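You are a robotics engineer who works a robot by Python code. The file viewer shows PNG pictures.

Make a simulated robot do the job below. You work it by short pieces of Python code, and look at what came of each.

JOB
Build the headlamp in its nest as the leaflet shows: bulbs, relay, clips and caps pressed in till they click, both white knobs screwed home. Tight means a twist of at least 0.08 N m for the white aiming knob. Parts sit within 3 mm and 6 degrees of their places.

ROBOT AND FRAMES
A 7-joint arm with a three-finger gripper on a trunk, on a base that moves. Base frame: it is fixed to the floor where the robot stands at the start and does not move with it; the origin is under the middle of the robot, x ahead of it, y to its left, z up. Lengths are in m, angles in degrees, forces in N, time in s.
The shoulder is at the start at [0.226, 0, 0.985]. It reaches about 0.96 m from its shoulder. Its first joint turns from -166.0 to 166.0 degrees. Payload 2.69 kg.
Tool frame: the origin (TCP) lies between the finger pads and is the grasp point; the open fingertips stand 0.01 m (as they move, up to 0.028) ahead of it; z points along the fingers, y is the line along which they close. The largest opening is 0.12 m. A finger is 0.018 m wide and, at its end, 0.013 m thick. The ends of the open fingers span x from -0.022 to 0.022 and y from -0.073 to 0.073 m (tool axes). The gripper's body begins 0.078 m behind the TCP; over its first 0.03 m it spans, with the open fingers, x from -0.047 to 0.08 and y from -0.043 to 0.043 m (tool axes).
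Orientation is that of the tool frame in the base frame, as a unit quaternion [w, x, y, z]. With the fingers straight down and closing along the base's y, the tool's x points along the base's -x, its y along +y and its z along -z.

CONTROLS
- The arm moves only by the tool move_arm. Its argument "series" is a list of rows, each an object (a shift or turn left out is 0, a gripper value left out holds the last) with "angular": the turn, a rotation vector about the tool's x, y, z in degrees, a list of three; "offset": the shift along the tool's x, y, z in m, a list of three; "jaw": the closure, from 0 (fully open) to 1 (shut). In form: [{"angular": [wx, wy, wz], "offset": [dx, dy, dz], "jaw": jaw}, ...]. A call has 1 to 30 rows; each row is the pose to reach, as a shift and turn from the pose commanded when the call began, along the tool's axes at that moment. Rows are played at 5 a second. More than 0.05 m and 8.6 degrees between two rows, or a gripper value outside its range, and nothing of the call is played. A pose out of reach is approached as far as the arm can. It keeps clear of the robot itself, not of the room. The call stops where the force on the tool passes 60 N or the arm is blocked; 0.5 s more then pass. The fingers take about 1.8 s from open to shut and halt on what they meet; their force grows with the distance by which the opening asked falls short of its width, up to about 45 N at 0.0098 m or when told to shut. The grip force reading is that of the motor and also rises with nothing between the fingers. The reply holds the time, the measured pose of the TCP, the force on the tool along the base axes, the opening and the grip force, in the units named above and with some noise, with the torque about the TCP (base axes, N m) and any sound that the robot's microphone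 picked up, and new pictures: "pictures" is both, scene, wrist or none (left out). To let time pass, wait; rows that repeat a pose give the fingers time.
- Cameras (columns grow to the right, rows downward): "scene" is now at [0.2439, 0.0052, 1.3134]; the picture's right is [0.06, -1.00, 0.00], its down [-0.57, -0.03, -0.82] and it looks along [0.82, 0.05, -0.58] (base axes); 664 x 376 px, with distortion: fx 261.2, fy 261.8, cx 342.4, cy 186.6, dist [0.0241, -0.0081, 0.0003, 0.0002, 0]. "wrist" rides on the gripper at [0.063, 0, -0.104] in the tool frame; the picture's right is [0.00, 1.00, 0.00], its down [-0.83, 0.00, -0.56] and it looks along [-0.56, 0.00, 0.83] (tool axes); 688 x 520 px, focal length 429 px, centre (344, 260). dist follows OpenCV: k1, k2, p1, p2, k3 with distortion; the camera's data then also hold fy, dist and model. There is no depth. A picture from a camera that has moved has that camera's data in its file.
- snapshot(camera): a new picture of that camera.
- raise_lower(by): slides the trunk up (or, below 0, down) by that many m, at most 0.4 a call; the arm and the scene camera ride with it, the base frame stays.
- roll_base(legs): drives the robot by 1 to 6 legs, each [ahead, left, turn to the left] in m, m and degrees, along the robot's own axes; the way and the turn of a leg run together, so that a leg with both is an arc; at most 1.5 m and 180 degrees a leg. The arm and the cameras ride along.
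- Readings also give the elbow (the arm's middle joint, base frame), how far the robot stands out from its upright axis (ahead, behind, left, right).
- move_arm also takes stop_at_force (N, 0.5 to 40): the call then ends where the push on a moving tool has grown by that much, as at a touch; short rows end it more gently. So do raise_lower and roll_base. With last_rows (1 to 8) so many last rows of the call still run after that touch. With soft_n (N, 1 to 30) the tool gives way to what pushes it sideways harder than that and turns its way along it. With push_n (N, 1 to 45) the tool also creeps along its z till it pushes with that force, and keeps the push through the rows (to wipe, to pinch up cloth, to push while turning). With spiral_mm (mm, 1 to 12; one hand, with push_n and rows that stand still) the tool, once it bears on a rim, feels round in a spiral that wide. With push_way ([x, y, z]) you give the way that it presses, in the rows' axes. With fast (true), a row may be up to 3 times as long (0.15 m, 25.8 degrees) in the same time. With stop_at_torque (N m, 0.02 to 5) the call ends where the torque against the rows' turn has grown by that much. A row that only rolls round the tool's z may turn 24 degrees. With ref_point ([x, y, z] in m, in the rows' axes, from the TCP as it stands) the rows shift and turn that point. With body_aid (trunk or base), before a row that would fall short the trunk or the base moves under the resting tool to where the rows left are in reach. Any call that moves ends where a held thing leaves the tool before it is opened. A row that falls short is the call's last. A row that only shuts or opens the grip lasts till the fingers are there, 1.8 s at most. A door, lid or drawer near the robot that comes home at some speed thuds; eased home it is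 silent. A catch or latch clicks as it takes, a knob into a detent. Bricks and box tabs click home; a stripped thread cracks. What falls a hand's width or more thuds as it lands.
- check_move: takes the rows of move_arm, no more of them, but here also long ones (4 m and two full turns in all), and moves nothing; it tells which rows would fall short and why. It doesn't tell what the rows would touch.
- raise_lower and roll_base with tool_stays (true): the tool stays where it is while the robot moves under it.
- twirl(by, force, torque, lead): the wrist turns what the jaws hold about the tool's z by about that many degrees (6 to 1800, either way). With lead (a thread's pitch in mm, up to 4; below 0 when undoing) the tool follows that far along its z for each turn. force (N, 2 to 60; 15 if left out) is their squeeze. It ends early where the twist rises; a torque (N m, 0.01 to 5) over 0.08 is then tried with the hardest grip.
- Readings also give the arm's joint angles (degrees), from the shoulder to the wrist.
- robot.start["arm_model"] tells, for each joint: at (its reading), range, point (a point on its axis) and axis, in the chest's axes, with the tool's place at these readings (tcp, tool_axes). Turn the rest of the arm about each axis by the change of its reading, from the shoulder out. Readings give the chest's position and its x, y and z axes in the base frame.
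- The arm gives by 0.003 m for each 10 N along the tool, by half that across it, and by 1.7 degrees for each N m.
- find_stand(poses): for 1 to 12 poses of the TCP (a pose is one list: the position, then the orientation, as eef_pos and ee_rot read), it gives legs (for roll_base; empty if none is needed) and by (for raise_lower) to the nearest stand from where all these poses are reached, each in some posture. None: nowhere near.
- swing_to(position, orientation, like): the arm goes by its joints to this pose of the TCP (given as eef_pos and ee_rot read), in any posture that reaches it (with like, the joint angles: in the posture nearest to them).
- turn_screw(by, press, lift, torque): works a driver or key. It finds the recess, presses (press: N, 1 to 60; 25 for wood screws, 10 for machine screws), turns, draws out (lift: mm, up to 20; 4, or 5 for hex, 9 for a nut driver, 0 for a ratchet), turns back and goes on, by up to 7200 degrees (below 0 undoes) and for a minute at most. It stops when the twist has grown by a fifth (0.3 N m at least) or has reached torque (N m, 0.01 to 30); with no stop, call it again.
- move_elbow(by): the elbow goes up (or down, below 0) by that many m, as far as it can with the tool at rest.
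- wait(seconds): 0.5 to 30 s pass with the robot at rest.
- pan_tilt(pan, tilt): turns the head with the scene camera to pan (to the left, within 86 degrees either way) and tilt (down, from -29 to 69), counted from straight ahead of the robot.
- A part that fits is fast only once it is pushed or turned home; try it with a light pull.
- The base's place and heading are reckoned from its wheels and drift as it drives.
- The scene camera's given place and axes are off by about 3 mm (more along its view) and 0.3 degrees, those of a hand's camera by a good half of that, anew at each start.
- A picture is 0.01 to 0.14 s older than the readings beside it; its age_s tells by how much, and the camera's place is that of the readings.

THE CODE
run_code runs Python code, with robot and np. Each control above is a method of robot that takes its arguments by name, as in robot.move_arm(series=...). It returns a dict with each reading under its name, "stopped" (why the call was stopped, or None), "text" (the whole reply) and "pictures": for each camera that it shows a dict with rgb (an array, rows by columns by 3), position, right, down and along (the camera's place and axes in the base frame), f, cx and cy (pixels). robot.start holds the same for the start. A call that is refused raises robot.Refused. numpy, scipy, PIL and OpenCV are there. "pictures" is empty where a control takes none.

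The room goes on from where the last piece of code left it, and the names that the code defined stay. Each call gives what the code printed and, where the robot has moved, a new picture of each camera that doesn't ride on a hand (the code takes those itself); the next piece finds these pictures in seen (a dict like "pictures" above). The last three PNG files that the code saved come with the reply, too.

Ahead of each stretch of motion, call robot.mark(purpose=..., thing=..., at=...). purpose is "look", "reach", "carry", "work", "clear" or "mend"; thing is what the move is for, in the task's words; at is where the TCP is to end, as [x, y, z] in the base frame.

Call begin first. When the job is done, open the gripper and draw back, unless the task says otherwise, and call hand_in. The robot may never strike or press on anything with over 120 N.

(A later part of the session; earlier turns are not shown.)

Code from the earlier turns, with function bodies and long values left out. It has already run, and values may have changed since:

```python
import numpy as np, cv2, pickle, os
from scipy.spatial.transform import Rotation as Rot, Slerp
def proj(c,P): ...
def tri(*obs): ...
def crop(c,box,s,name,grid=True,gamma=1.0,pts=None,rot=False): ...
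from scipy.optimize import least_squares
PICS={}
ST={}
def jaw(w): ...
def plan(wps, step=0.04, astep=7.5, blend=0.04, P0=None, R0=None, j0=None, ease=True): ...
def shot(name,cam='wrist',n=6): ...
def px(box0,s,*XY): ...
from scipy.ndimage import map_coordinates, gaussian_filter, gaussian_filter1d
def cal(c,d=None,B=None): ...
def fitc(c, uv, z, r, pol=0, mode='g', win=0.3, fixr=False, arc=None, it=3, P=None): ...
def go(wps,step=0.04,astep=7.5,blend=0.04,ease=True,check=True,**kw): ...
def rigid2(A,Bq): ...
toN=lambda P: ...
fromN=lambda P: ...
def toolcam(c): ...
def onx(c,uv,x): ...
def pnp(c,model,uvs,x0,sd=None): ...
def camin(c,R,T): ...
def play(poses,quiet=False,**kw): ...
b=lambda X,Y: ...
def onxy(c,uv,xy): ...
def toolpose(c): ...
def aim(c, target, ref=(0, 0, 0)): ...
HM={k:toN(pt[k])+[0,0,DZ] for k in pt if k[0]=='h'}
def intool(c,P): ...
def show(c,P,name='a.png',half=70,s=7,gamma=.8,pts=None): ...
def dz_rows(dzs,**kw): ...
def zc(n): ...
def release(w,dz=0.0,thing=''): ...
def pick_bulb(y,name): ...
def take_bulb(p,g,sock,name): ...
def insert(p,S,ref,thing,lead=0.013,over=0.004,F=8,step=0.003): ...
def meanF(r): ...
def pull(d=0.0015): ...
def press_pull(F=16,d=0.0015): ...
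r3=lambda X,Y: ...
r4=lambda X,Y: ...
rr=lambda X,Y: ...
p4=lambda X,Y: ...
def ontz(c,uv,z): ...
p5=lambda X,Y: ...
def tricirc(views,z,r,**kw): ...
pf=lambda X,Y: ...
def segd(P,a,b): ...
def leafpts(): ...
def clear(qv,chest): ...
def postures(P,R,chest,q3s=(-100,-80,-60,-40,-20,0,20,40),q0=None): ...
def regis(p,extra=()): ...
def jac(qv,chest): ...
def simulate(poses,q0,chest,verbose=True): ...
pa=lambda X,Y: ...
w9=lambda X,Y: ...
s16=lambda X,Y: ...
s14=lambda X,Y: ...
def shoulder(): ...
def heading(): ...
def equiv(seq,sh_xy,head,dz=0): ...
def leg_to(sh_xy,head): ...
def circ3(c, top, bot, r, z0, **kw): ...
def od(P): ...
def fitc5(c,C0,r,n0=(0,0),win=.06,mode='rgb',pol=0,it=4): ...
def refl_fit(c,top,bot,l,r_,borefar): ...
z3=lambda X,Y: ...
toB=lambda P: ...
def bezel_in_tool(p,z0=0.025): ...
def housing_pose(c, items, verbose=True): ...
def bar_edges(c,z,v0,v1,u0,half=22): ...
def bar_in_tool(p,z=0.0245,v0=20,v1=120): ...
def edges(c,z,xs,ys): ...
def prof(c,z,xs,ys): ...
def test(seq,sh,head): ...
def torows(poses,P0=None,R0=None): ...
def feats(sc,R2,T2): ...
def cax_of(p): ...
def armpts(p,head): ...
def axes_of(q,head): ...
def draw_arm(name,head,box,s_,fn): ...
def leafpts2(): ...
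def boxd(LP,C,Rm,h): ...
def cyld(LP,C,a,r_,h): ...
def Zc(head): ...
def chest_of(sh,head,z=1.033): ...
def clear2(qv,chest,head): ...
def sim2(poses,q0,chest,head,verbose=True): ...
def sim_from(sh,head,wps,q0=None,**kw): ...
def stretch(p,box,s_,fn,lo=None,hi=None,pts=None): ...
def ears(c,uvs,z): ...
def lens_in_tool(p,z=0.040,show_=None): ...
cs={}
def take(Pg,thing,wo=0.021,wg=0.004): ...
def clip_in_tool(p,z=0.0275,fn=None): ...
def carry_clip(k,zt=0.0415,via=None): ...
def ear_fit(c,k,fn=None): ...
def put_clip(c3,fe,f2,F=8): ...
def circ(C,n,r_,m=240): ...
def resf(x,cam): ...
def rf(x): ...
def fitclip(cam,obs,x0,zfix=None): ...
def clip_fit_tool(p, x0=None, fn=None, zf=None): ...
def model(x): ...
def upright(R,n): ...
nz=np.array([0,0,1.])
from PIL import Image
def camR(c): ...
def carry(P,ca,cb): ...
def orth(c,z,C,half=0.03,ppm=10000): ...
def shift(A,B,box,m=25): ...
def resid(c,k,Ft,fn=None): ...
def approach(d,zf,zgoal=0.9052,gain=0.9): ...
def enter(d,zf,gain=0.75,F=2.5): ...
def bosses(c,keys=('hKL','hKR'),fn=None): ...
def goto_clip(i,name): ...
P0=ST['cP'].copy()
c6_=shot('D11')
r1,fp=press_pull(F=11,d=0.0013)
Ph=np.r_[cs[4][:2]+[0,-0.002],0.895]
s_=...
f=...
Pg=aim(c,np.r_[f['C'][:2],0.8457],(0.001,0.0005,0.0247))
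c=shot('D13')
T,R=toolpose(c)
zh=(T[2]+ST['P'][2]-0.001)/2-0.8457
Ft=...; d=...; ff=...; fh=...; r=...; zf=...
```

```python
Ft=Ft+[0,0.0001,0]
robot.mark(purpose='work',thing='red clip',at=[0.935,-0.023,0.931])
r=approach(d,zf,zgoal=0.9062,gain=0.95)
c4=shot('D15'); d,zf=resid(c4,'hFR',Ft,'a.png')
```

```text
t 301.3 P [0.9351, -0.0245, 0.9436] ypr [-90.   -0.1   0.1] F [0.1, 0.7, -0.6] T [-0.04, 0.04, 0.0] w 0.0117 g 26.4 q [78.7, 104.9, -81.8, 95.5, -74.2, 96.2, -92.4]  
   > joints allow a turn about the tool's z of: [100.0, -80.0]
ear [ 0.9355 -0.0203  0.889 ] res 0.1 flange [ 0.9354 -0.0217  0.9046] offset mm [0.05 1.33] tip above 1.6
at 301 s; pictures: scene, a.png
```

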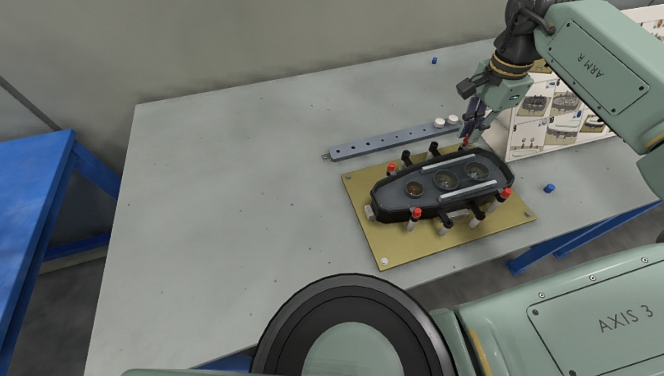

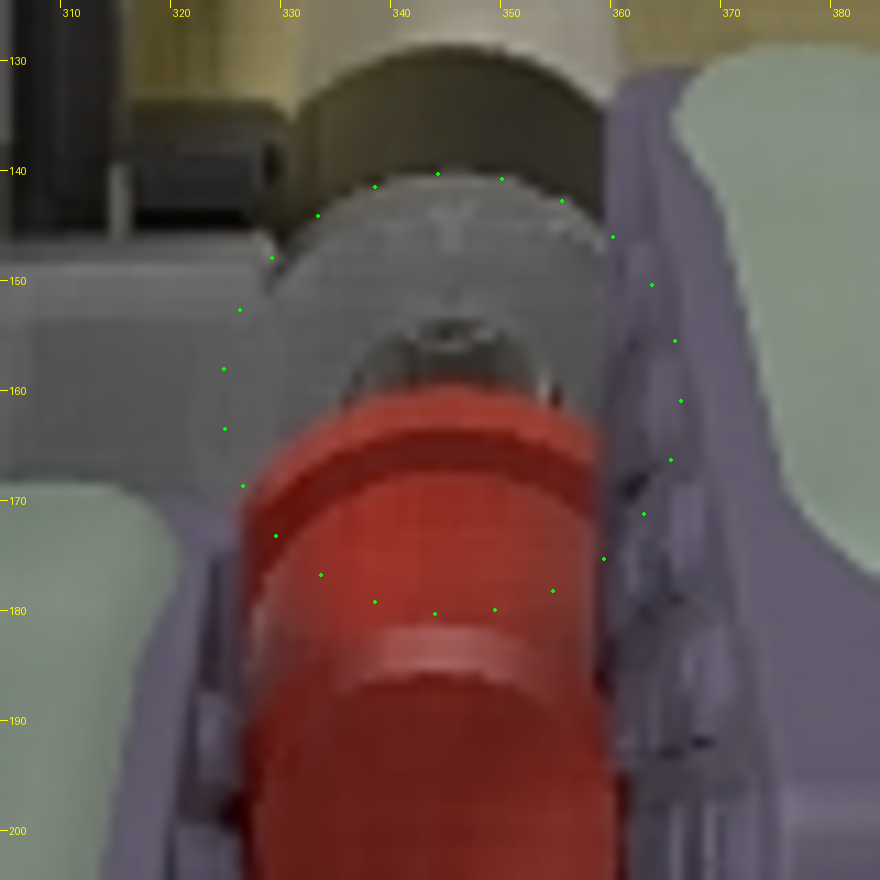

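```python
P0=ST['cP'].copy()
r=play([(P0+[0,0.0011,z],ST['cR'],None) for z in [0,-0.001,-0.002,-0.0035,-0.005,-0.007,-0.009,-0.011,-0.013,-0.0145]],stop_at_force=3.0); print((ST['cP']-P0).round(4))
c6_=shot('D16'); d,zf=resid(c6_,'hFR',Ft,'a.png'); clip_in_tool(c6_,z=zh);
```

```text
t 303.9 P [0.9354, -0.022, 0.9329] ypr [-90.    0.1   0.1] F [0.5, -0.3, -1.3] T [-0.03, 0.05, 0.02] w 0.0117 g 26.5 q [78.8, 104.2, -82.7, 96.6, -75.1, 95.3, -91.8] STOP: stopped in row 10: the force on the tool changed by as much as was asked; the commanded pose now lies on the row's line, as far along as the tool got
   > joints allow a turn about the tool's z of: [120.0, -80.0]
   > heard: snap
   > stopped in row 10: the force on the tool changed by as much as was asked; the commanded pose now lies on the row's line, as far along as the tool got
[ 0.      0.0011 -0.011 ]
ear [ 0.9352 -0.0203  0.889 ] res 0.13 flange [ 0.9351 -0.0205  0.8912] offset mm [0.13 0.22] tip above -11.8
head [0.0018 0.0008 0.0248] flange [0.0018 0.0011 0.0388] v 160.0 215.7
at 304 s; pictures: scene, a.png
```

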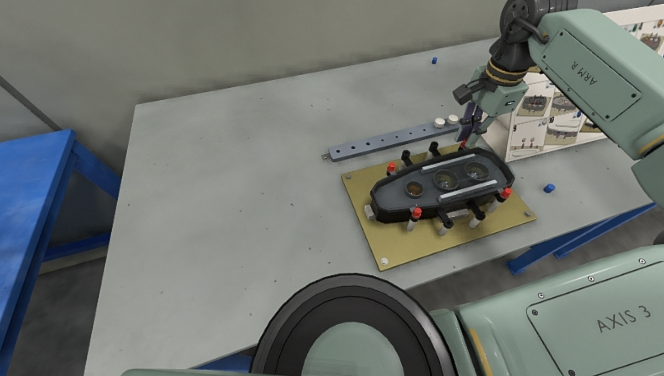

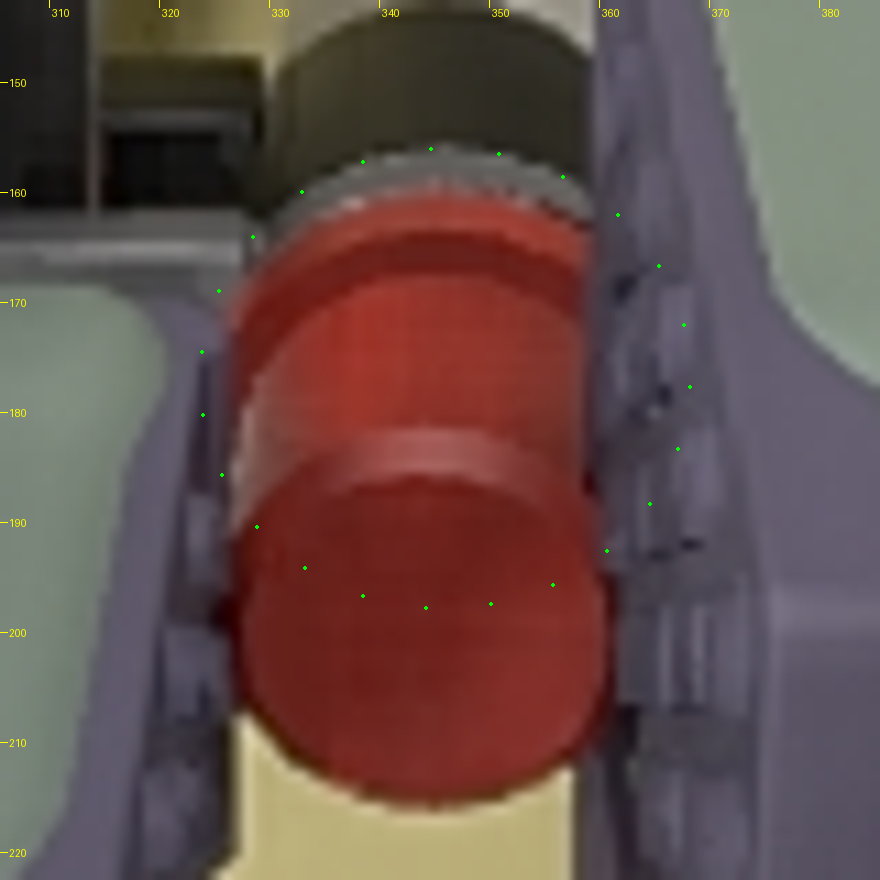

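```python
r1,fp=press_pull(F=11,d=0.0013); print(fp)
print(list(PICS.keys()))
c=PICS['D14']; crop(c,(530,130,670,290),6,'a.png')
c=PICS['D12']; crop(c,(280,220,410,380),6,'b.png')
```

```text
t 304.7 P [0.9353, -0.022, 0.9328] ypr [-90.    0.2   0.2] F [0.5, 0.9, 6.8] T [-0.03, 0.09, -0.06] w 0.0117 g 25.9 q [78.9, 104.1, -82.7, 96.6, -75.1, 95.2, -91.8]  
   > mean force: [-0.03, 0.06, 6.44]
   > joints allow a turn about the tool's z of: [120.0, -80.0]
t 305.8 P [0.9353, -0.022, 0.9328] ypr [-90.   -0.    0.2] F [0.3, 0.1, -0.2] T [-0.05, 0.03, 0.0] w 0.0117 g 26.6 q [78.9, 104.1, -82.7, 96.6, -75.1, 95.3, -91.9]  
   > mean force: [0.53, 0.07, -0.08]
   > joints allow a turn about the tool's z of: [120.0, -80.0]
-0.08
['W0', 'S0', 'S1', 'W1', 'L1', 'S2', 'L2', 'S3', 'S4', 'N1', 'N2', 'H1', 'H2', 'H3', 'S5', 'H4', 'S6', 'S7', 'H5', 'B1', 'S8', 'B2', 'B3', 'B4', 'S9', 'B5', 'B6', 'B7', 't1', 't2', 'Bw1a', 'Bw1b', 't', 'Bw2a', 'Bw2b', 'R1', 'R2', 'R3', 'R4', 'R5', 'R6', 'F1', 'F2', 'F3', 'F4', 'F5', 'F6', 'F7', 'F8', 'S10', 'S11', 'A1', 'A2', 'S12', 'S13', 'A3', 'A4', 'A5', 'A6', 'Z1', 'S14', 'Z2', 'Z3', 'Z4', 'Z0', 'Z0s', 'Z5', 'S15', 'Z6', 'S16', 'Z7', 'S17', 'G1', 'S18', 'G2', 'G3', 'S19', 'G4', 'S20', 'G5', 'S21', 'G6', 'S22', 'S23', 'G7', 'G8', 'G9', 'S24', 'G10', 'S25', 'G11', 'S26', 'G12', 'S27', 'S28', 'E1', 'S29', 'E2', 'E3', 'E4', 'E5', 'S30', 'S31', 'E6', 'E7', 'S32', 'E8', 'S33', 'E9', 'S34', 'E10', 'S35', 'C1', 'C2', 'C3', 'S36', 'C4', 'S37', 'C5', 'S38', 'C6', 'S39', 'C6b', 'S39b', 'C7', 'S40', 'C8', 'S41', 'C9', 'S42', 'C10', 'S43', 'C11', 'C12', 'S44', 'C13', 'C14', 'C15', 'C16', 'S45', 'C17', 'C18', 'C19', 'D1', 'D2', 'D3', 'D4', 'D5', 'D6', 'D7', 'D8', 'D9', 'D10', 'D11', 'D12', 'D13', 'D14', 'D15', 'D16']
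at 306 s; pictures: scene, a.png, b.png
```

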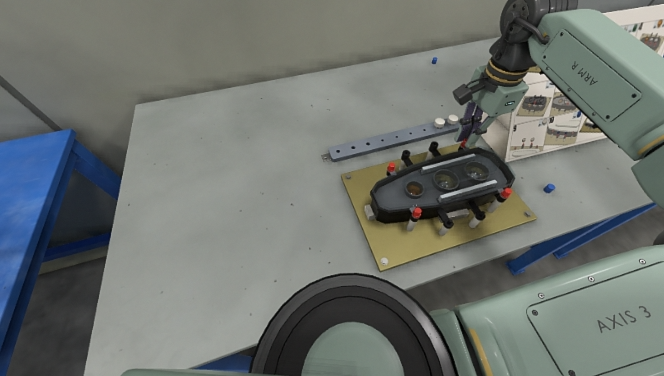

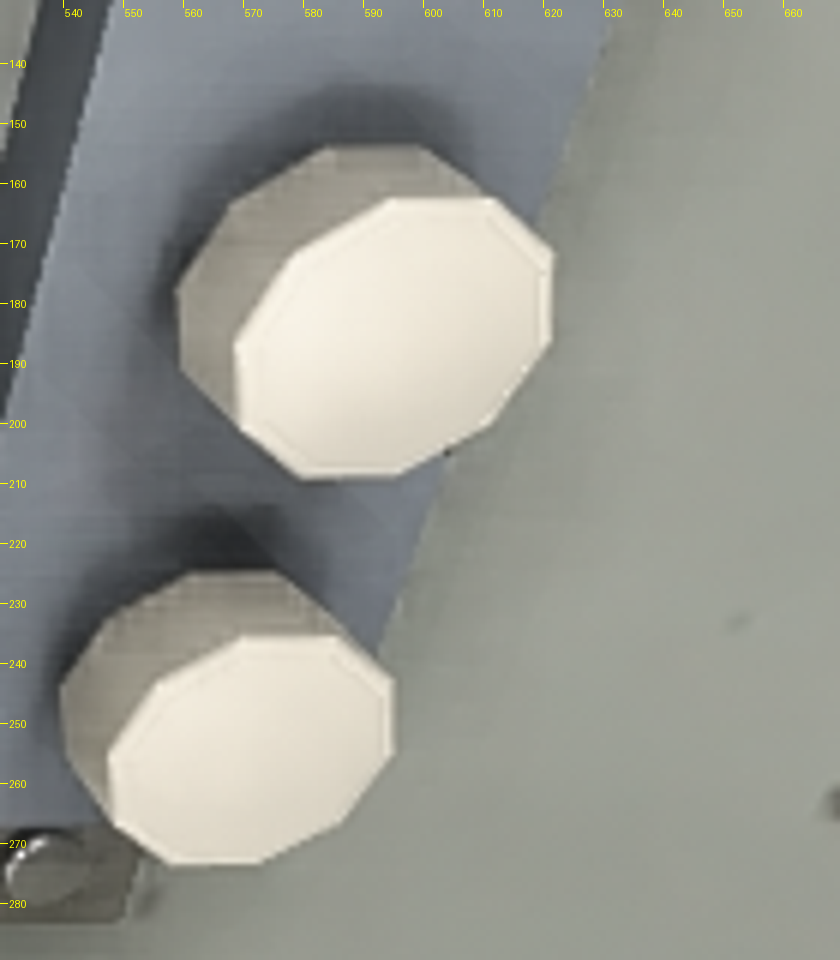

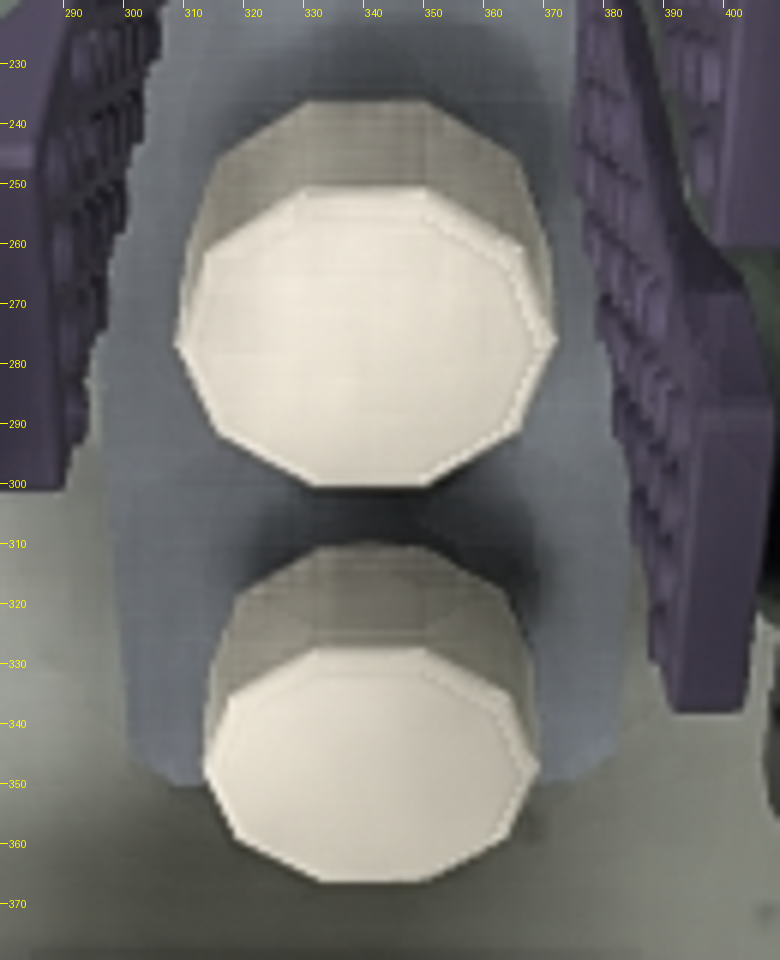

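```python
print(pull(0.0016))
a=cal(PICS['D14']); b=cal(PICS['D12'])
A=lambda *xy:px((530,130),6,*xy); B=lambda *xy:px((280,220),6,*xy)
# k1 top corners
for pa,pb in [((390,198),(305,186)),((497,198),(428,186)),((555,254),(521,246)),((552,343),(557,342)),((305,480),(313,486)),((400,477),(428,486)),((234,343),(175,342))]:
    print('top',tri((a,A(*pa)),(b,B(*pb))))
for pa,pb in [((328,145),(308,100)),((420,145),(428,100)),((228,206),(215,157))]:
    print('bot',tri((a,A(*pa)),(b,B(*pb))))
for pa,pb in [((243,635),(318,647)),((338,634),(423,647)),((170,864),(323,882)),((258,864),(423,882))]:
    print('k2top',tri((a,A(*pa)),(b,B(*pb))))
```

```text
t 306.9 P [0.9353, -0.0233, 0.9326] ypr [-90.    0.1   0.1] F [0.6, 0.7, -3.5] T [-0.05, 0.03, -0.02] w 0.0117 g 26.6 q [78.9, 104.2, -82.6, 96.5, -75.0, 95.4, -91.9]  
   > mean force: [-0.27, 0.22, -3.39]
   > joints allow a turn about the tool's z of: [120.0, -80.0]
-3.39
top (array([ 1.0605, -0.0322,  0.8525]), [1.07, 1.3])
top (array([ 1.0687, -0.0318,  0.8532]), [1.27, 1.56])
top (array([ 1.0751, -0.0365,  0.8534]), [1.35, 1.65])
top (array([ 1.0779, -0.0446,  0.8532]), [1.23, 1.5])
top (array([ 1.0609, -0.0575,  0.8534]), [1.25, 1.51])
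top (array([ 1.0692, -0.0573,  0.8534]), [1.04, 1.26])
top (array([ 1.0513, -0.045 ,  0.8527]), [1.02, 1.23])
bot (array([ 1.0604, -0.0318,  0.8417]), [0.77, 0.92])
bot (array([ 1.0688, -0.0321,  0.8408]), [0.62, 0.74])
bot (array([ 1.0537, -0.0373,  0.8409]), [1.24, 1.48])
k2top (array([ 1.0611, -0.0741,  0.8521]), [0.91, 1.09])
k2top (array([ 1.0691, -0.0734,  0.8529]), [1.09, 1.31])
k2top (array([ 1.0613, -0.0995,  0.8526]), [0.92, 1.09])
k2top (array([ 1.0695, -0.0991,  0.853 ]), [1.07, 1.27])
at 307 s; pictures: scene
```

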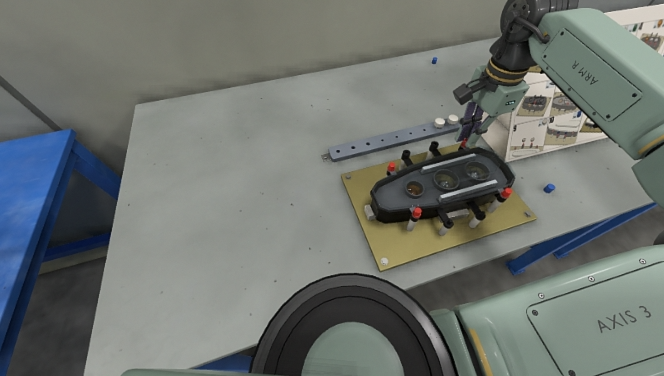

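```python
K1=np.array([1.0647,-0.0447,0.845])
rows=[]
for nm,c in PICS.items():
    if c['rgb'].shape[0]!=520: continue
    for lab,Pk in [('od',K1),('w',K1-[0.0045,0.0097,0])]:
        u=proj(c,Pk)[0]; v=Pk-np.array(c['position']); dist=np.linalg.norm(v)
        if lab=='od' and v@np.array(c['along'])>0 and 10<u[0]<680 and 10<u[1]<440:
            rows.append((round(np.degrees(np.arcsin(-v[2]/dist)),0),round(dist,2),nm,u.round()))
for r_ in sorted(rows,key=lambda x:x[0])[:25]: print(r_)
Image.fromarray(PICS['L1']['rgb']).save('a.png'); Image.fromarray(PICS['L2']['rgb']).save('b.png')
```

```text
(np.float64(27.0), np.float64(0.38), 'C14', array([ 56., 283.]))
(np.float64(27.0), np.float64(0.38), 'C15', array([ 54., 283.]))
(np.float64(28.0), np.float64(0.36), 'B5', array([667., 428.]))
(np.float64(29.0), np.float64(0.45), 'L1', array([631., 214.]))
(np.float64(29.0), np.float64(0.39), 'C13', array([ 67., 267.]))
(np.float64(32.0), np.float64(0.36), 'E9', array([640., 386.]))
(np.float64(33.0), np.float64(0.28), 'H5', array([624., 399.]))
(np.float64(33.0), np.float64(0.36), 'E8', array([637., 379.]))
(np.float64(33.0), np.float64(0.37), 'C8', array([557., 404.]))
(np.float64(33.0), np.float64(0.38), 'C9', array([562., 403.]))
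(np.float64(33.0), np.float64(0.38), 'C10', array([570., 405.]))
(np.float64(33.0), np.float64(0.38), 'C11', array([576., 406.]))
(np.float64(34.0), np.float64(0.4), 'A3', array([475., 421.]))
(np.float64(34.0), np.float64(0.37), 'E7', array([631., 368.]))
(np.float64(34.0), np.float64(0.38), 'C3', array([526., 406.]))
(np.float64(34.0), np.float64(0.37), 'C4', array([534., 408.]))
(np.float64(34.0), np.float64(0.37), 'C5', array([534., 408.]))
(np.float64(34.0), np.float64(0.37), 'C6', array([540., 407.]))
(np.float64(34.0), np.float64(0.37), 'C6b', array([540., 407.]))
(np.float64(34.0), np.float64(0.37), 'C7', array([548., 403.]))
(np.float64(35.0), np.float64(0.38), 'C12', array([550., 395.]))
(np.float64(35.0), np.float64(0.23), 'D2', array([345., 431.]))
(np.float64(36.0), np.float64(0.35), 'C17', array([ 22., 366.]))
(np.float64(37.0), np.float64(0.36), 'C16', array([ 25., 360.]))
(np.float64(38.0), np.float64(0.38), 'E10', array([600., 345.]))
at 307 s; pictures: a.png, b.png
```

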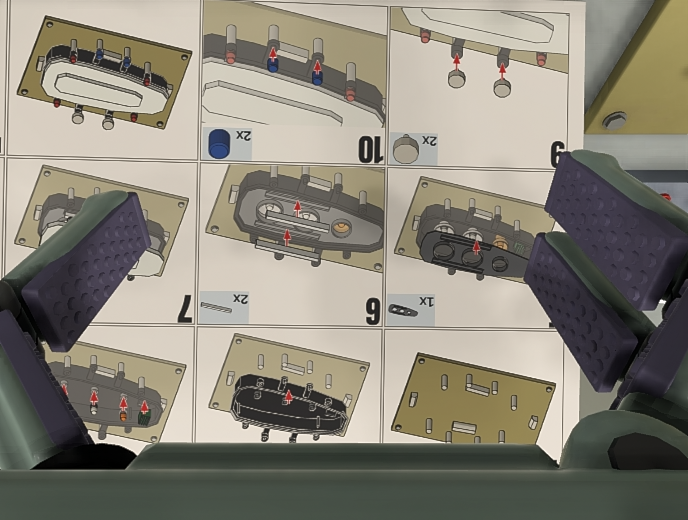

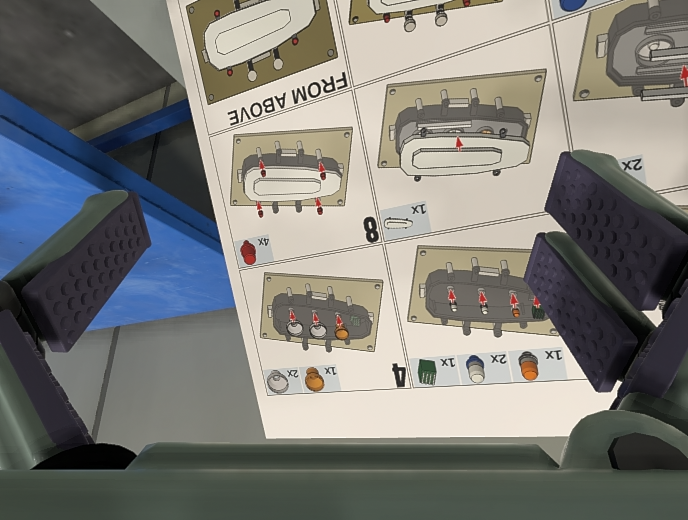

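```python
im=Image.fromarray(PICS['L1']['rgb']).crop((10,0,590,170)).rotate(180).resize((1740,510),Image.BICUBIC); im.save('a.png')
cc=cal(PICS['C15']); crop(PICS['C15'],(0,240,110,330),9,'b.png')
crop(PICS['H5'],(570,350,688,440),8,'c.png')
```

```text
at 307 s; pictures: a.png, b.png, c.png
```

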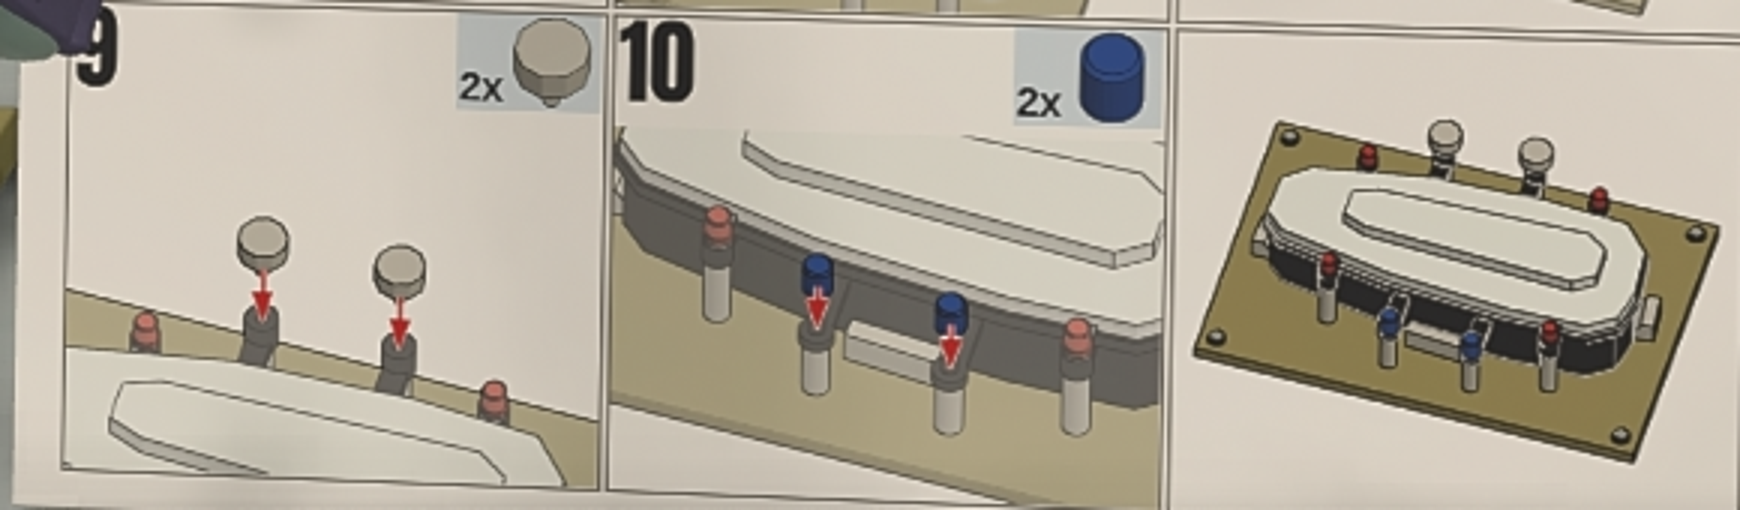

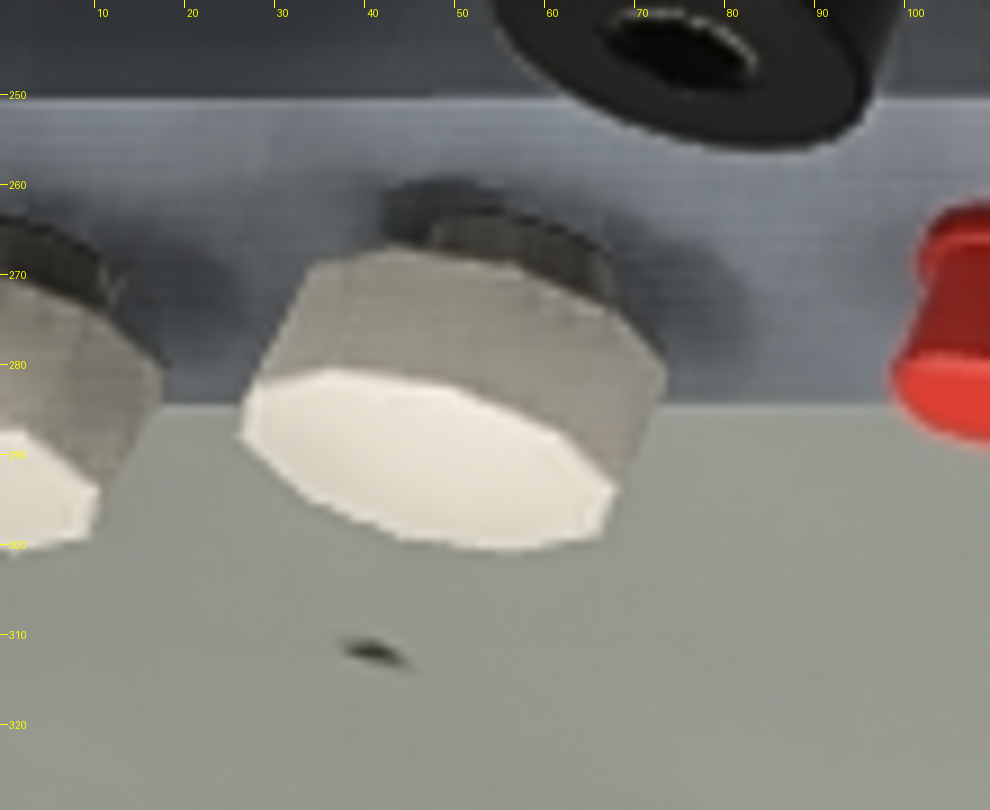

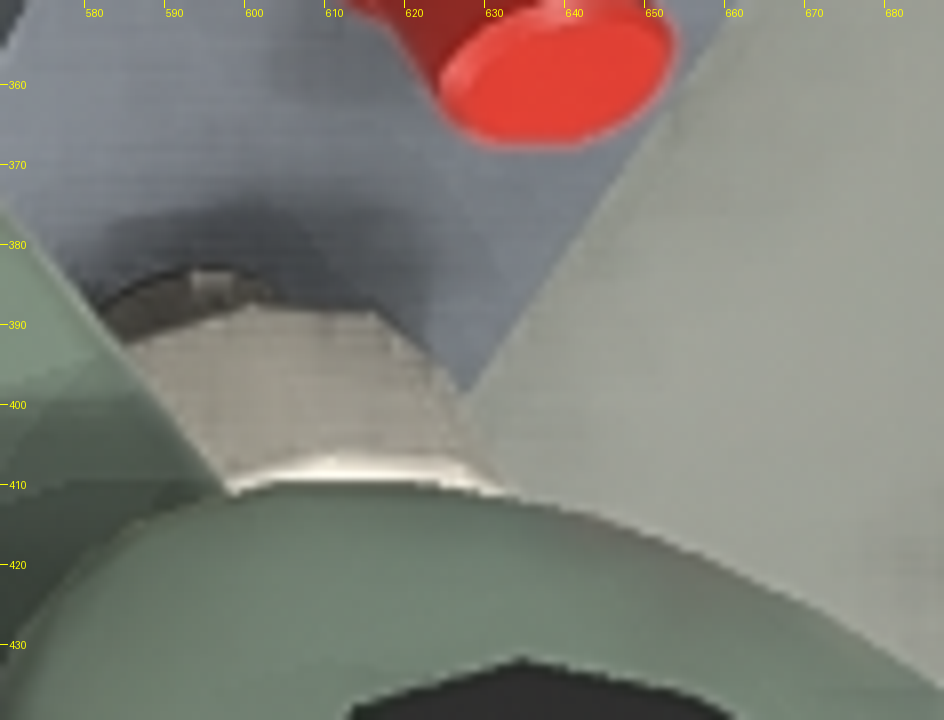

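```python
K1=np.array([1.0647,-0.0447]); K2=np.array([1.0652,-0.0865])
Ph=np.r_[K1+[-0.0003,-0.001],0.903]
P=ST['cP'].copy()
wps=[(P+[0,0,0.020],None,jaw(0.028)),(P+[0.03,-0.005,0.03],None,jaw(0.034)),(Ph+[-0.01,0.002,0.035],None,jaw(0.040)),(Ph+[0,0,0.015],None,None),(Ph,None,None)]
s_=sim2(plan(wps+[(Ph-[0,0,0.03],None,None)],step=0.035,blend=0.02),ST['q'],ST['chest'],heading())
if min(x[1] for x in s_)>0.035:
    release(0.022,thing='red clip')
    robot.mark(purpose='reach',thing='white aiming knob',at=[float(K1[0]),float(K1[1]),0.874])
    r=go(wps,step=0.035,blend=0.02)
    c=shot('K1'); cc=cal(c); show(cc,np.r_[K1,0.848],'a.png',half=65,s=7); Image.fromarray(c['rgb']).save('b.png'); print(toolpose(c)[0])
```

```text
end q [ 57.  99. -91.  72. -81.  92. -97.] elbow [0.711 0.03  1.09 ] min clearance 0.056 grip at row 7 of 8 end 0.056 min elbow z 1.09
t 307.7 P [0.9338, -0.022, 0.935] ypr [-90.    0.1   0.1] F [0.7, 0.0, -0.3] T [0.01, -0.01, -0.02] w 0.0216 g 0.1 q [78.8, 104.3, -82.5, 96.4, -75.0, 95.5, -91.9]  
   > mean force: [-0.15, -0.13, -0.9]
   > joints allow a turn about the tool's z of: [120.0, -80.0]
t 309.5 P [1.0628, -0.046, 0.9026] ypr [-90.1  -0.2  -0.1] F [-0.6, 0.3, -0.2] T [-0.01, 0.0, -0.03] w 0.0402 g 0.1 q [56.7, 101.4, -89.3, 70.0, -79.3, 94.7, -97.4]  
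   > joints allow a turn about the tool's z of: [280.0, -70.0]
[ 1.0628 -0.0469  0.9026]
at 310 s; pictures: scene, a.png, b.png
```

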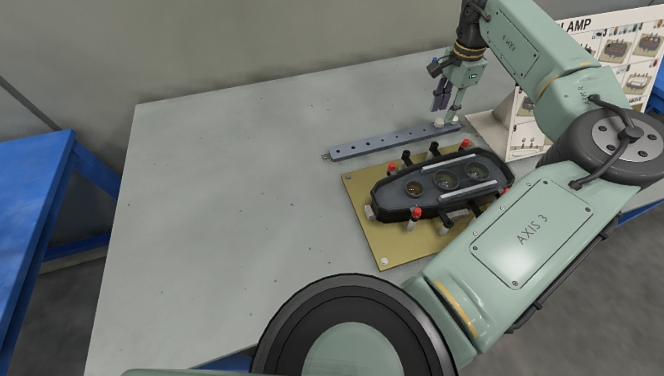

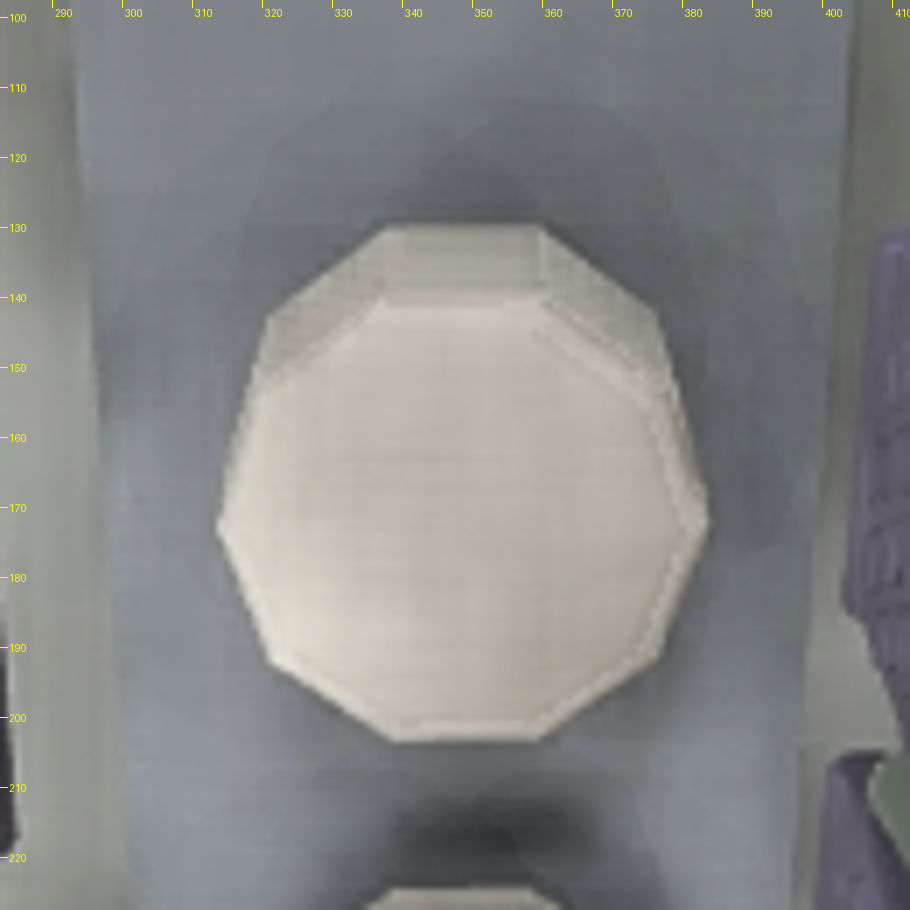

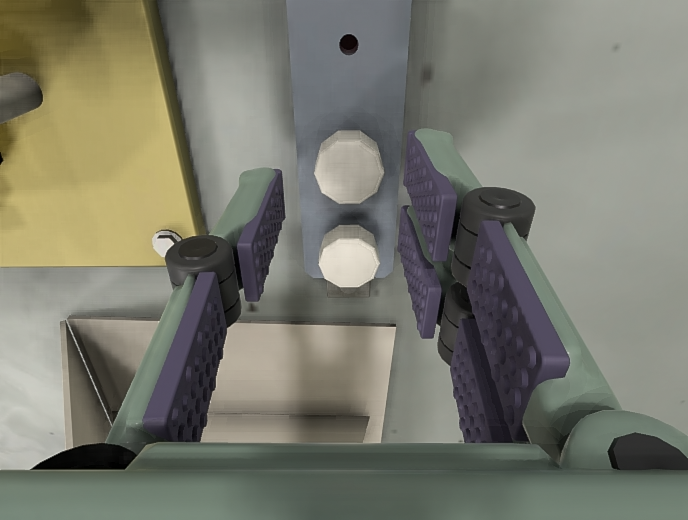

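```python
from scipy.spatial import ConvexHull
from scipy.ndimage import map_coordinates
def kverts(p,sg=1):
    x,y,z,psi,Rk,h,ax,ay=p
    a=np.radians(psi+36*np.arange(10)); V=np.c_[Rk*np.cos(a),Rk*np.sin(a),np.zeros(10)]
    V=np.r_[V,V-[0,0,sg*h]]; V=V@Rot.from_rotvec([ax,ay,0],degrees=True).as_matrix().T
    return V+[x,y,z]
def fitknob(cam,p0,free,sg=1,win=3.0,umin=0,umax=1000,thr=4,verbose=True,excl=None):
    p=np.array(p0,float); g=cam['rgb'].astype(float).mean(2)
    for it in range(4):
        U=proj(cam,kverts(p,sg)); H=ConvexHull(U).vertices; ctr=U.mean(0); obs=[]
        for i,j in zip(H,np.roll(H,-1)):
            L=np.linalg.norm(U[j]-U[i])
            if L<5: continue
            t=(U[j]-U[i])/L; n=np.array([t[1],-t[0]]); n*=np.sign(n@(U[i]-ctr))
            for s in np.arange(2,L-1.9,1.5):
                q=U[i]+t*s
                if not(umin<q[0]<umax) or (excl and excl(q)): continue
                k=np.arange(-win,win+.01,.1); Q=q+k[:,None]*n
                pr=gaussian_filter1d(map_coordinates(g,[Q[:,1],Q[:,0]],order=1),5); dd=-np.gradient(pr,.1); m=dd.argmax()
                if 2<m<len(k)-3 and dd[m]>thr: obs.append((i,j,Q[m]))
        def res(x):
            pp=p.copy(); pp[free]=x; W=proj(cam,kverts(pp,sg)); o=[]
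            for i,j,q in obs:
                t=W[j]-W[i]; t=t/np.linalg.norm(t); o.append((q-W[i])@[t[1],-t[0]])
            return np.array(o)
        sc=np.array([1e-3,1e-3,1e-3,1,1e-3,1e-3,1,1])[free]
        s_=least_squares(lambda y:res(p[free]+y*sc),np.zeros(len(free)),loss='soft_l1',f_scale=.3); p[free]=p[free]+s_.x*sc; win=max(win*.6,1.3)
    if verbose: print('knob',p[:3].round(5),'psi',p[3].round(1),'R',p[4].round(5),'h',p[5].round(4),'tilt',p[6:].round(1),'rms',np.sqrt((s_.fun**2).mean()).round(2),len(obs))
    return p,np.array([o[2] for o in obs])
c=PICS['K1']; cc=cal(c)
p1,o1=fitknob(cc,[1.0647,-0.0447,0.8525,1,0.0135,0.012,0,0],[0,1,3,4,5],win=5)
p2,o2=fitknob(cc,[1.0652,-0.0865,0.8525,1,0.0135,0.012,0,0],[0,1,3,4,5],win=5)
fh=fitc(cc,None,0.8315,0.0035,mode='g',pol=1,win=.5,P=np.array([1.064,-0.003,0.8315])); print(fh['C'],fh['r'],fh['res'])
crop(c,(290,20,410,300),4,'a.png',pts=np.r_[o1,o2,fh['out']])
```

```text
knob [ 1.0649 -0.0466  0.8525] psi 0.9 R 0.01326 h 0.0123 tilt [0. 0.] rms 0.19 128
knob [ 1.0653 -0.0882  0.8525] psi -0.0 R 0.01317 h 0.0123 tilt [0. 0.] rms 0.25 103
[ 1.0644 -0.0053  0.8315] 0.0034715197923612653 0.0647747447448191
at 310 s; pictures: a.png
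```

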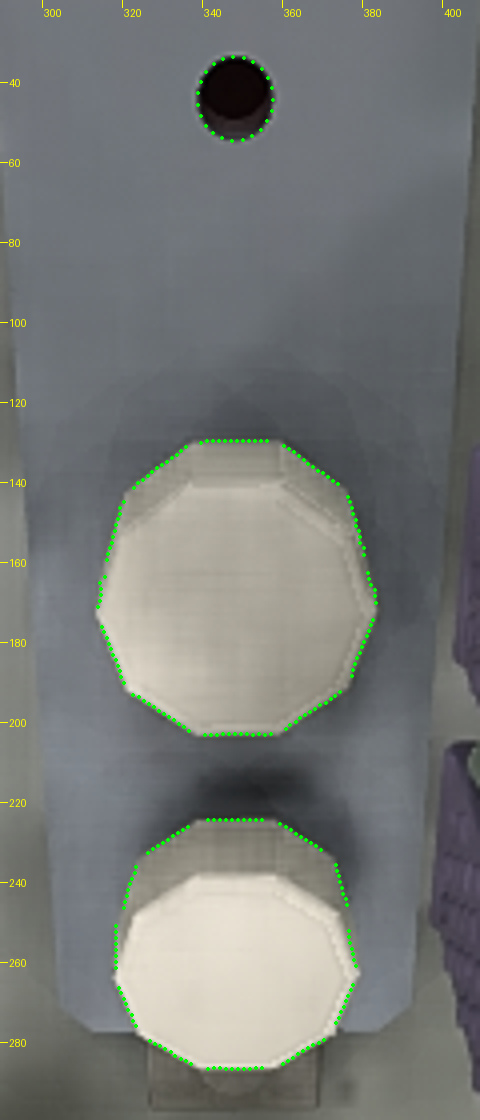

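```python
Pg=aim(c,p1[:3],(0.0007,0.0005,0.0215)); print(Pg,ST['cP'])
r=take(Pg,'white aiming knob',wo=0.036,wg=0.017)
c=shot('K2'); T,R=toolpose(c); zk=(T[2]+ST['P'][2]-0.0005)/2-0.8525; print(T,zk)
tc=toolcam(c)
pk,ok=fitknob(tc,[0.0007,0.0005,zk,90,0.0132,0.0123,0,0],[0,1,3,4],sg=-1,win=5,umin=316,umax=372)
show(tc,pk[:3],'a.png',half=65,s=7,pts=ok)
```

```text
[ 1.0661 -0.0462  0.8744] [ 1.0644 -0.0457  0.903 ]
t 310.6 P [1.066, -0.0459, 0.8744] ypr [-90.1  -0.2  -0.1] F [0.9, 0.5, 0.2] T [-0.02, 0.0, 0.01] w 0.0364 g 0.0 q [56.7, 99.3, -90.8, 70.7, -80.8, 92.5, -97.0]  
   > joints allow a turn about the tool's z of: [280.0, -70.0]
t 311.6 P [1.0661, -0.0459, 0.8743] ypr [-90.1  -0.2  -0.1] F [-0.5, -1.0, -0.8] T [-0.04, 0.02, 0.04] w 0.0263 g 36.8 q [56.7, 99.3, -90.8, 70.7, -80.8, 92.4, -97.0]  
   > mean force: [-0.09, -0.27, 0.2]
   > joints allow a turn about the tool's z of: [280.0, -70.0]
[ 1.0668 -0.0462  0.8749] 0.02186330385078339
knob [0.0004 0.0004 0.0219] psi 89.7 R 0.01325 h 0.0123 tilt [0. 0.] rms 0.17 76
at 312 s; pictures: scene, a.png
```

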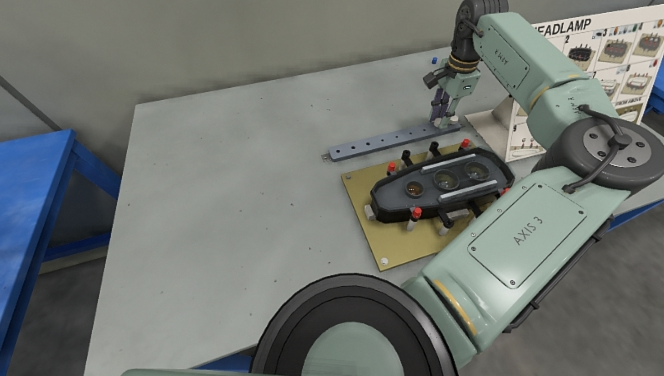

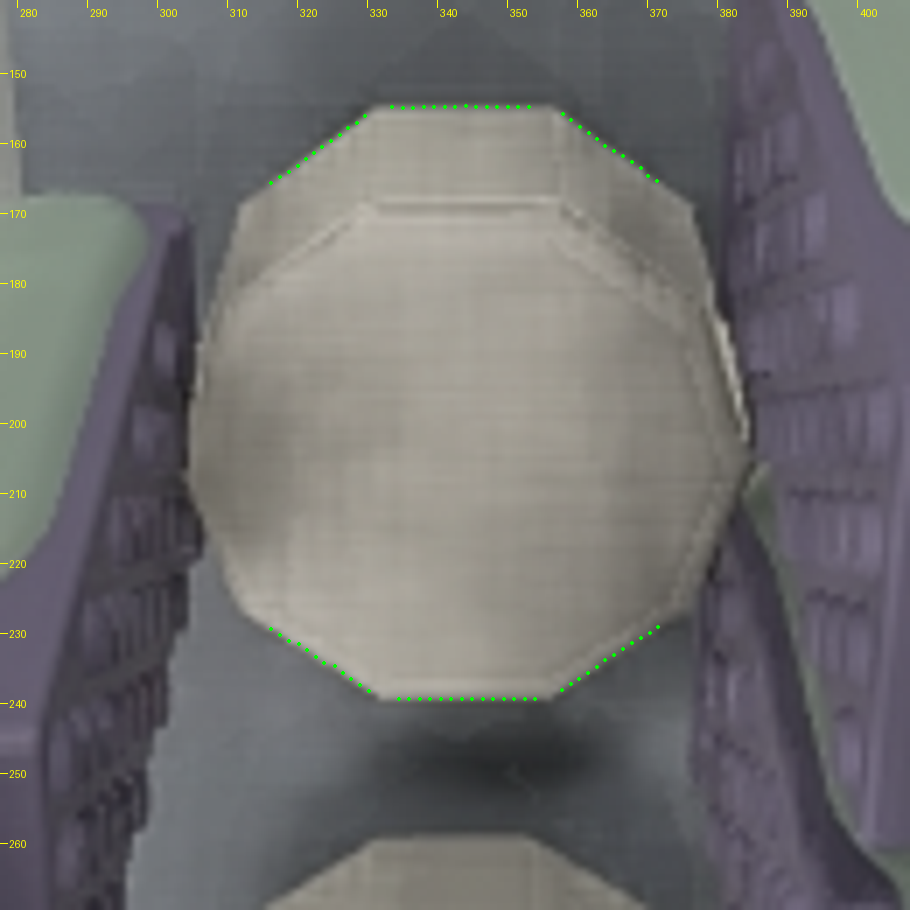

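```python
def carry_knob(k,zh=0.953):
    E_=od(HM[k]); P=ST['cP'].copy(); Ph=np.array([E_[0]-0.0004,E_[1]-0.001,zh])
    robot.mark(purpose='carry',thing='white aiming knob',at=[float(E_[0]),float(E_[1]),0.94])
    d=(Ph-P)[:2]; d/=np.linalg.norm(d)
    wps=[(P+[0,0,0.04],None,None),(np.r_[P[:2]+d*0.04,0.96],None,None),(np.r_[Ph[:2]-d*0.004,0.975],None,None),(Ph,None,None)]
    return go(wps,step=0.035,blend=0.02)
r=carry_knob('hKL')
c=shot('K3'); tc=toolcam(c); cc=cal(c)
pk,ok=fitknob(tc,pk,[0,1,3,4],sg=-1,win=3,umin=316,umax=372)
E_=od(HM['hKL'])
show(cc,E_+[0,0,0.012],'a.png',half=65,s=7,pts=np.r_[ok,proj(cc,circ(E_,nz,0.009,40))]); Image.fromarray(c['rgb']).save('b.png')
s=shot('S50','scene'); show(s,E_+[0,0,0.02],'c.png',half=30,s=14)
```

```text
t 313.8 P [0.9572, 0.1134, 0.9546] ypr [-90.1  -0.2  -0.1] F [-0.1, 0.0, 0.3] T [0.01, -0.02, -0.01] w 0.0263 g 36.5 q [74.0, 107.6, -77.6, 111.2, -68.9, 94.7, -71.1]  
   > joints allow a turn about the tool's z of: [60.0, -100.0]
knob [0.0005 0.0004 0.0219] psi 90.0 R 0.01325 h 0.0123 tilt [0. 0.] rms 0.22 71
at 314 s; pictures: scene, a.png, b.png, c.png
```

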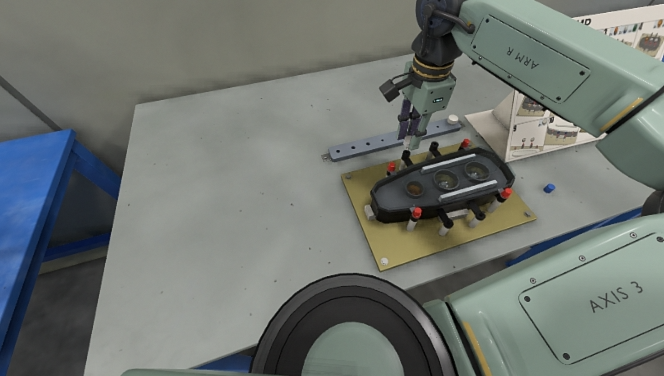

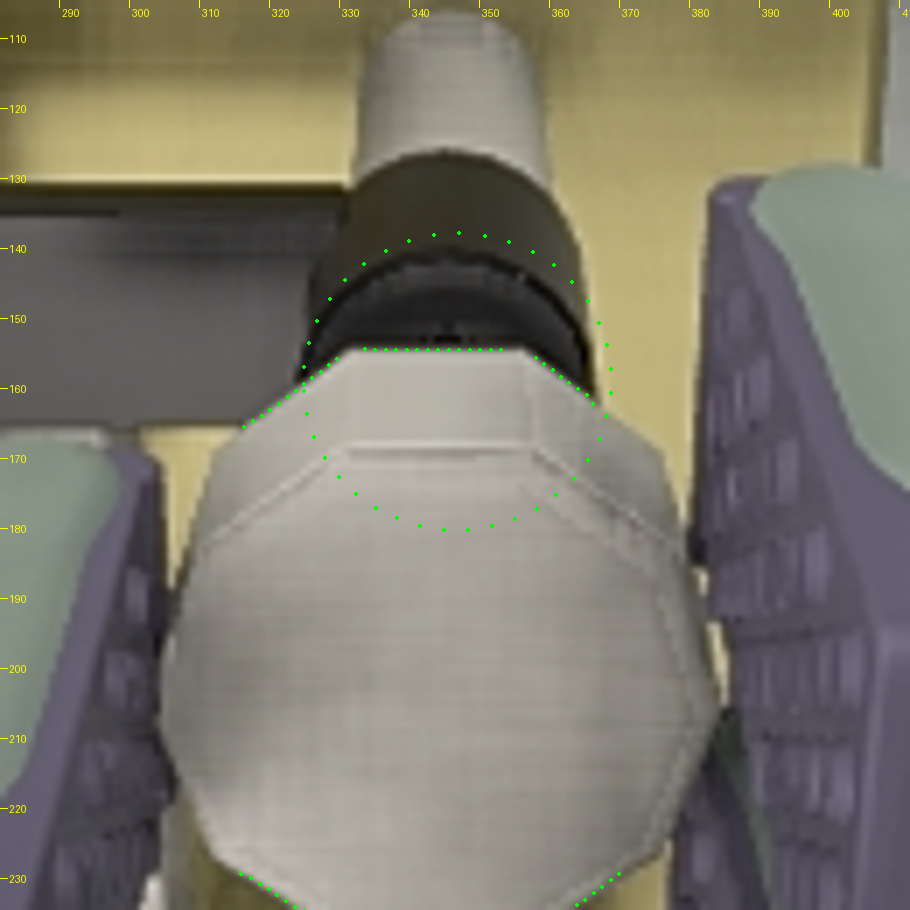

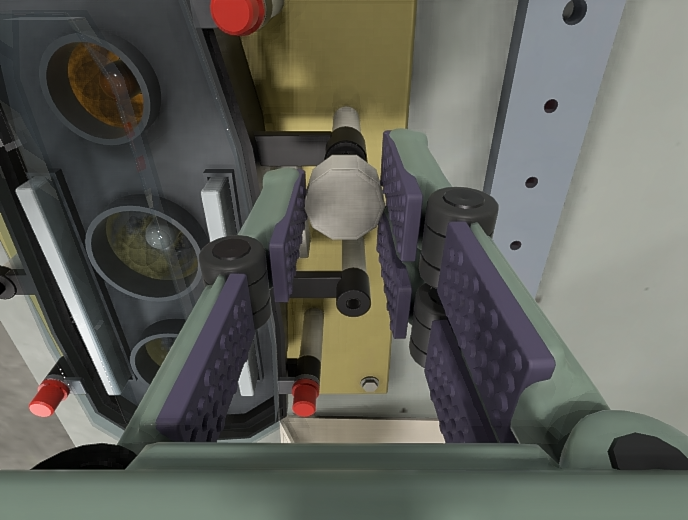

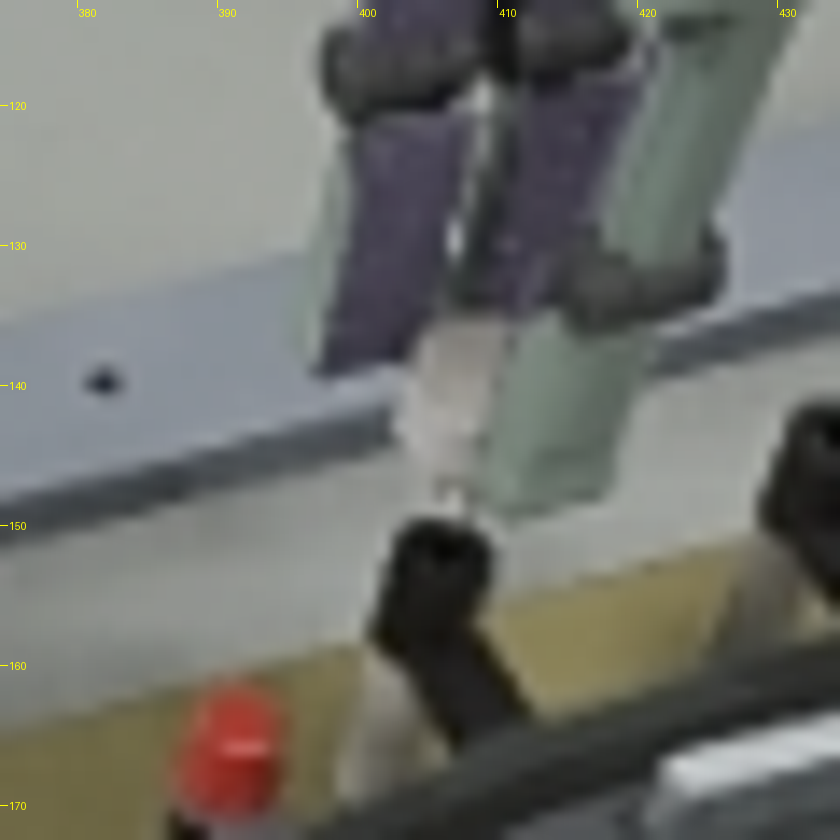

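```python
cc=cal(PICS['K3']); ER=od(HM['hKR'])
h=fitc(cc,None,0.889,0.0032,mode='g',pol=1,win=.4,P=ER); print('hole',h['C'],h['r'],h['res'])
t_=fitc(cc,None,0.889,0.009,mode='g',pol=1,win=.15,P=h['C'],arc=(-110,10),fixr=True); print('top far',t_['C'],t_['res'])
for zb in [0.873,0.874,0.875]:
    b_=fitc(cc,None,zb,0.009,mode='g',pol=1,win=.2,P=np.r_[h['C'][:2],zb],arc=(20,130),fixr=True); print('bot',b_['C'],b_['res'])
stretch(PICS['K3'],(315,255,395,330),11,'a.png',lo=5,hi=90,pts=np.r_[h['out'],t_['out'],b_['out']])
stretch(PICS['K3'],(310,115,385,170),12,'b.png',lo=5,hi=90)
```

```text
hole [0.9618 0.0385 0.889 ] 0.003381137271059597 0.31218794052072846
top far [0.9621 0.0388 0.889 ] 0.08962555527441678
bot [0.9621 0.0408 0.873 ] 0.1228635376400404
bot [0.962  0.0415 0.874 ] 0.13405795548617916
bot [0.9626 0.0385 0.875 ] 0.213524201637475
at 314 s; pictures: a.png, b.png
```

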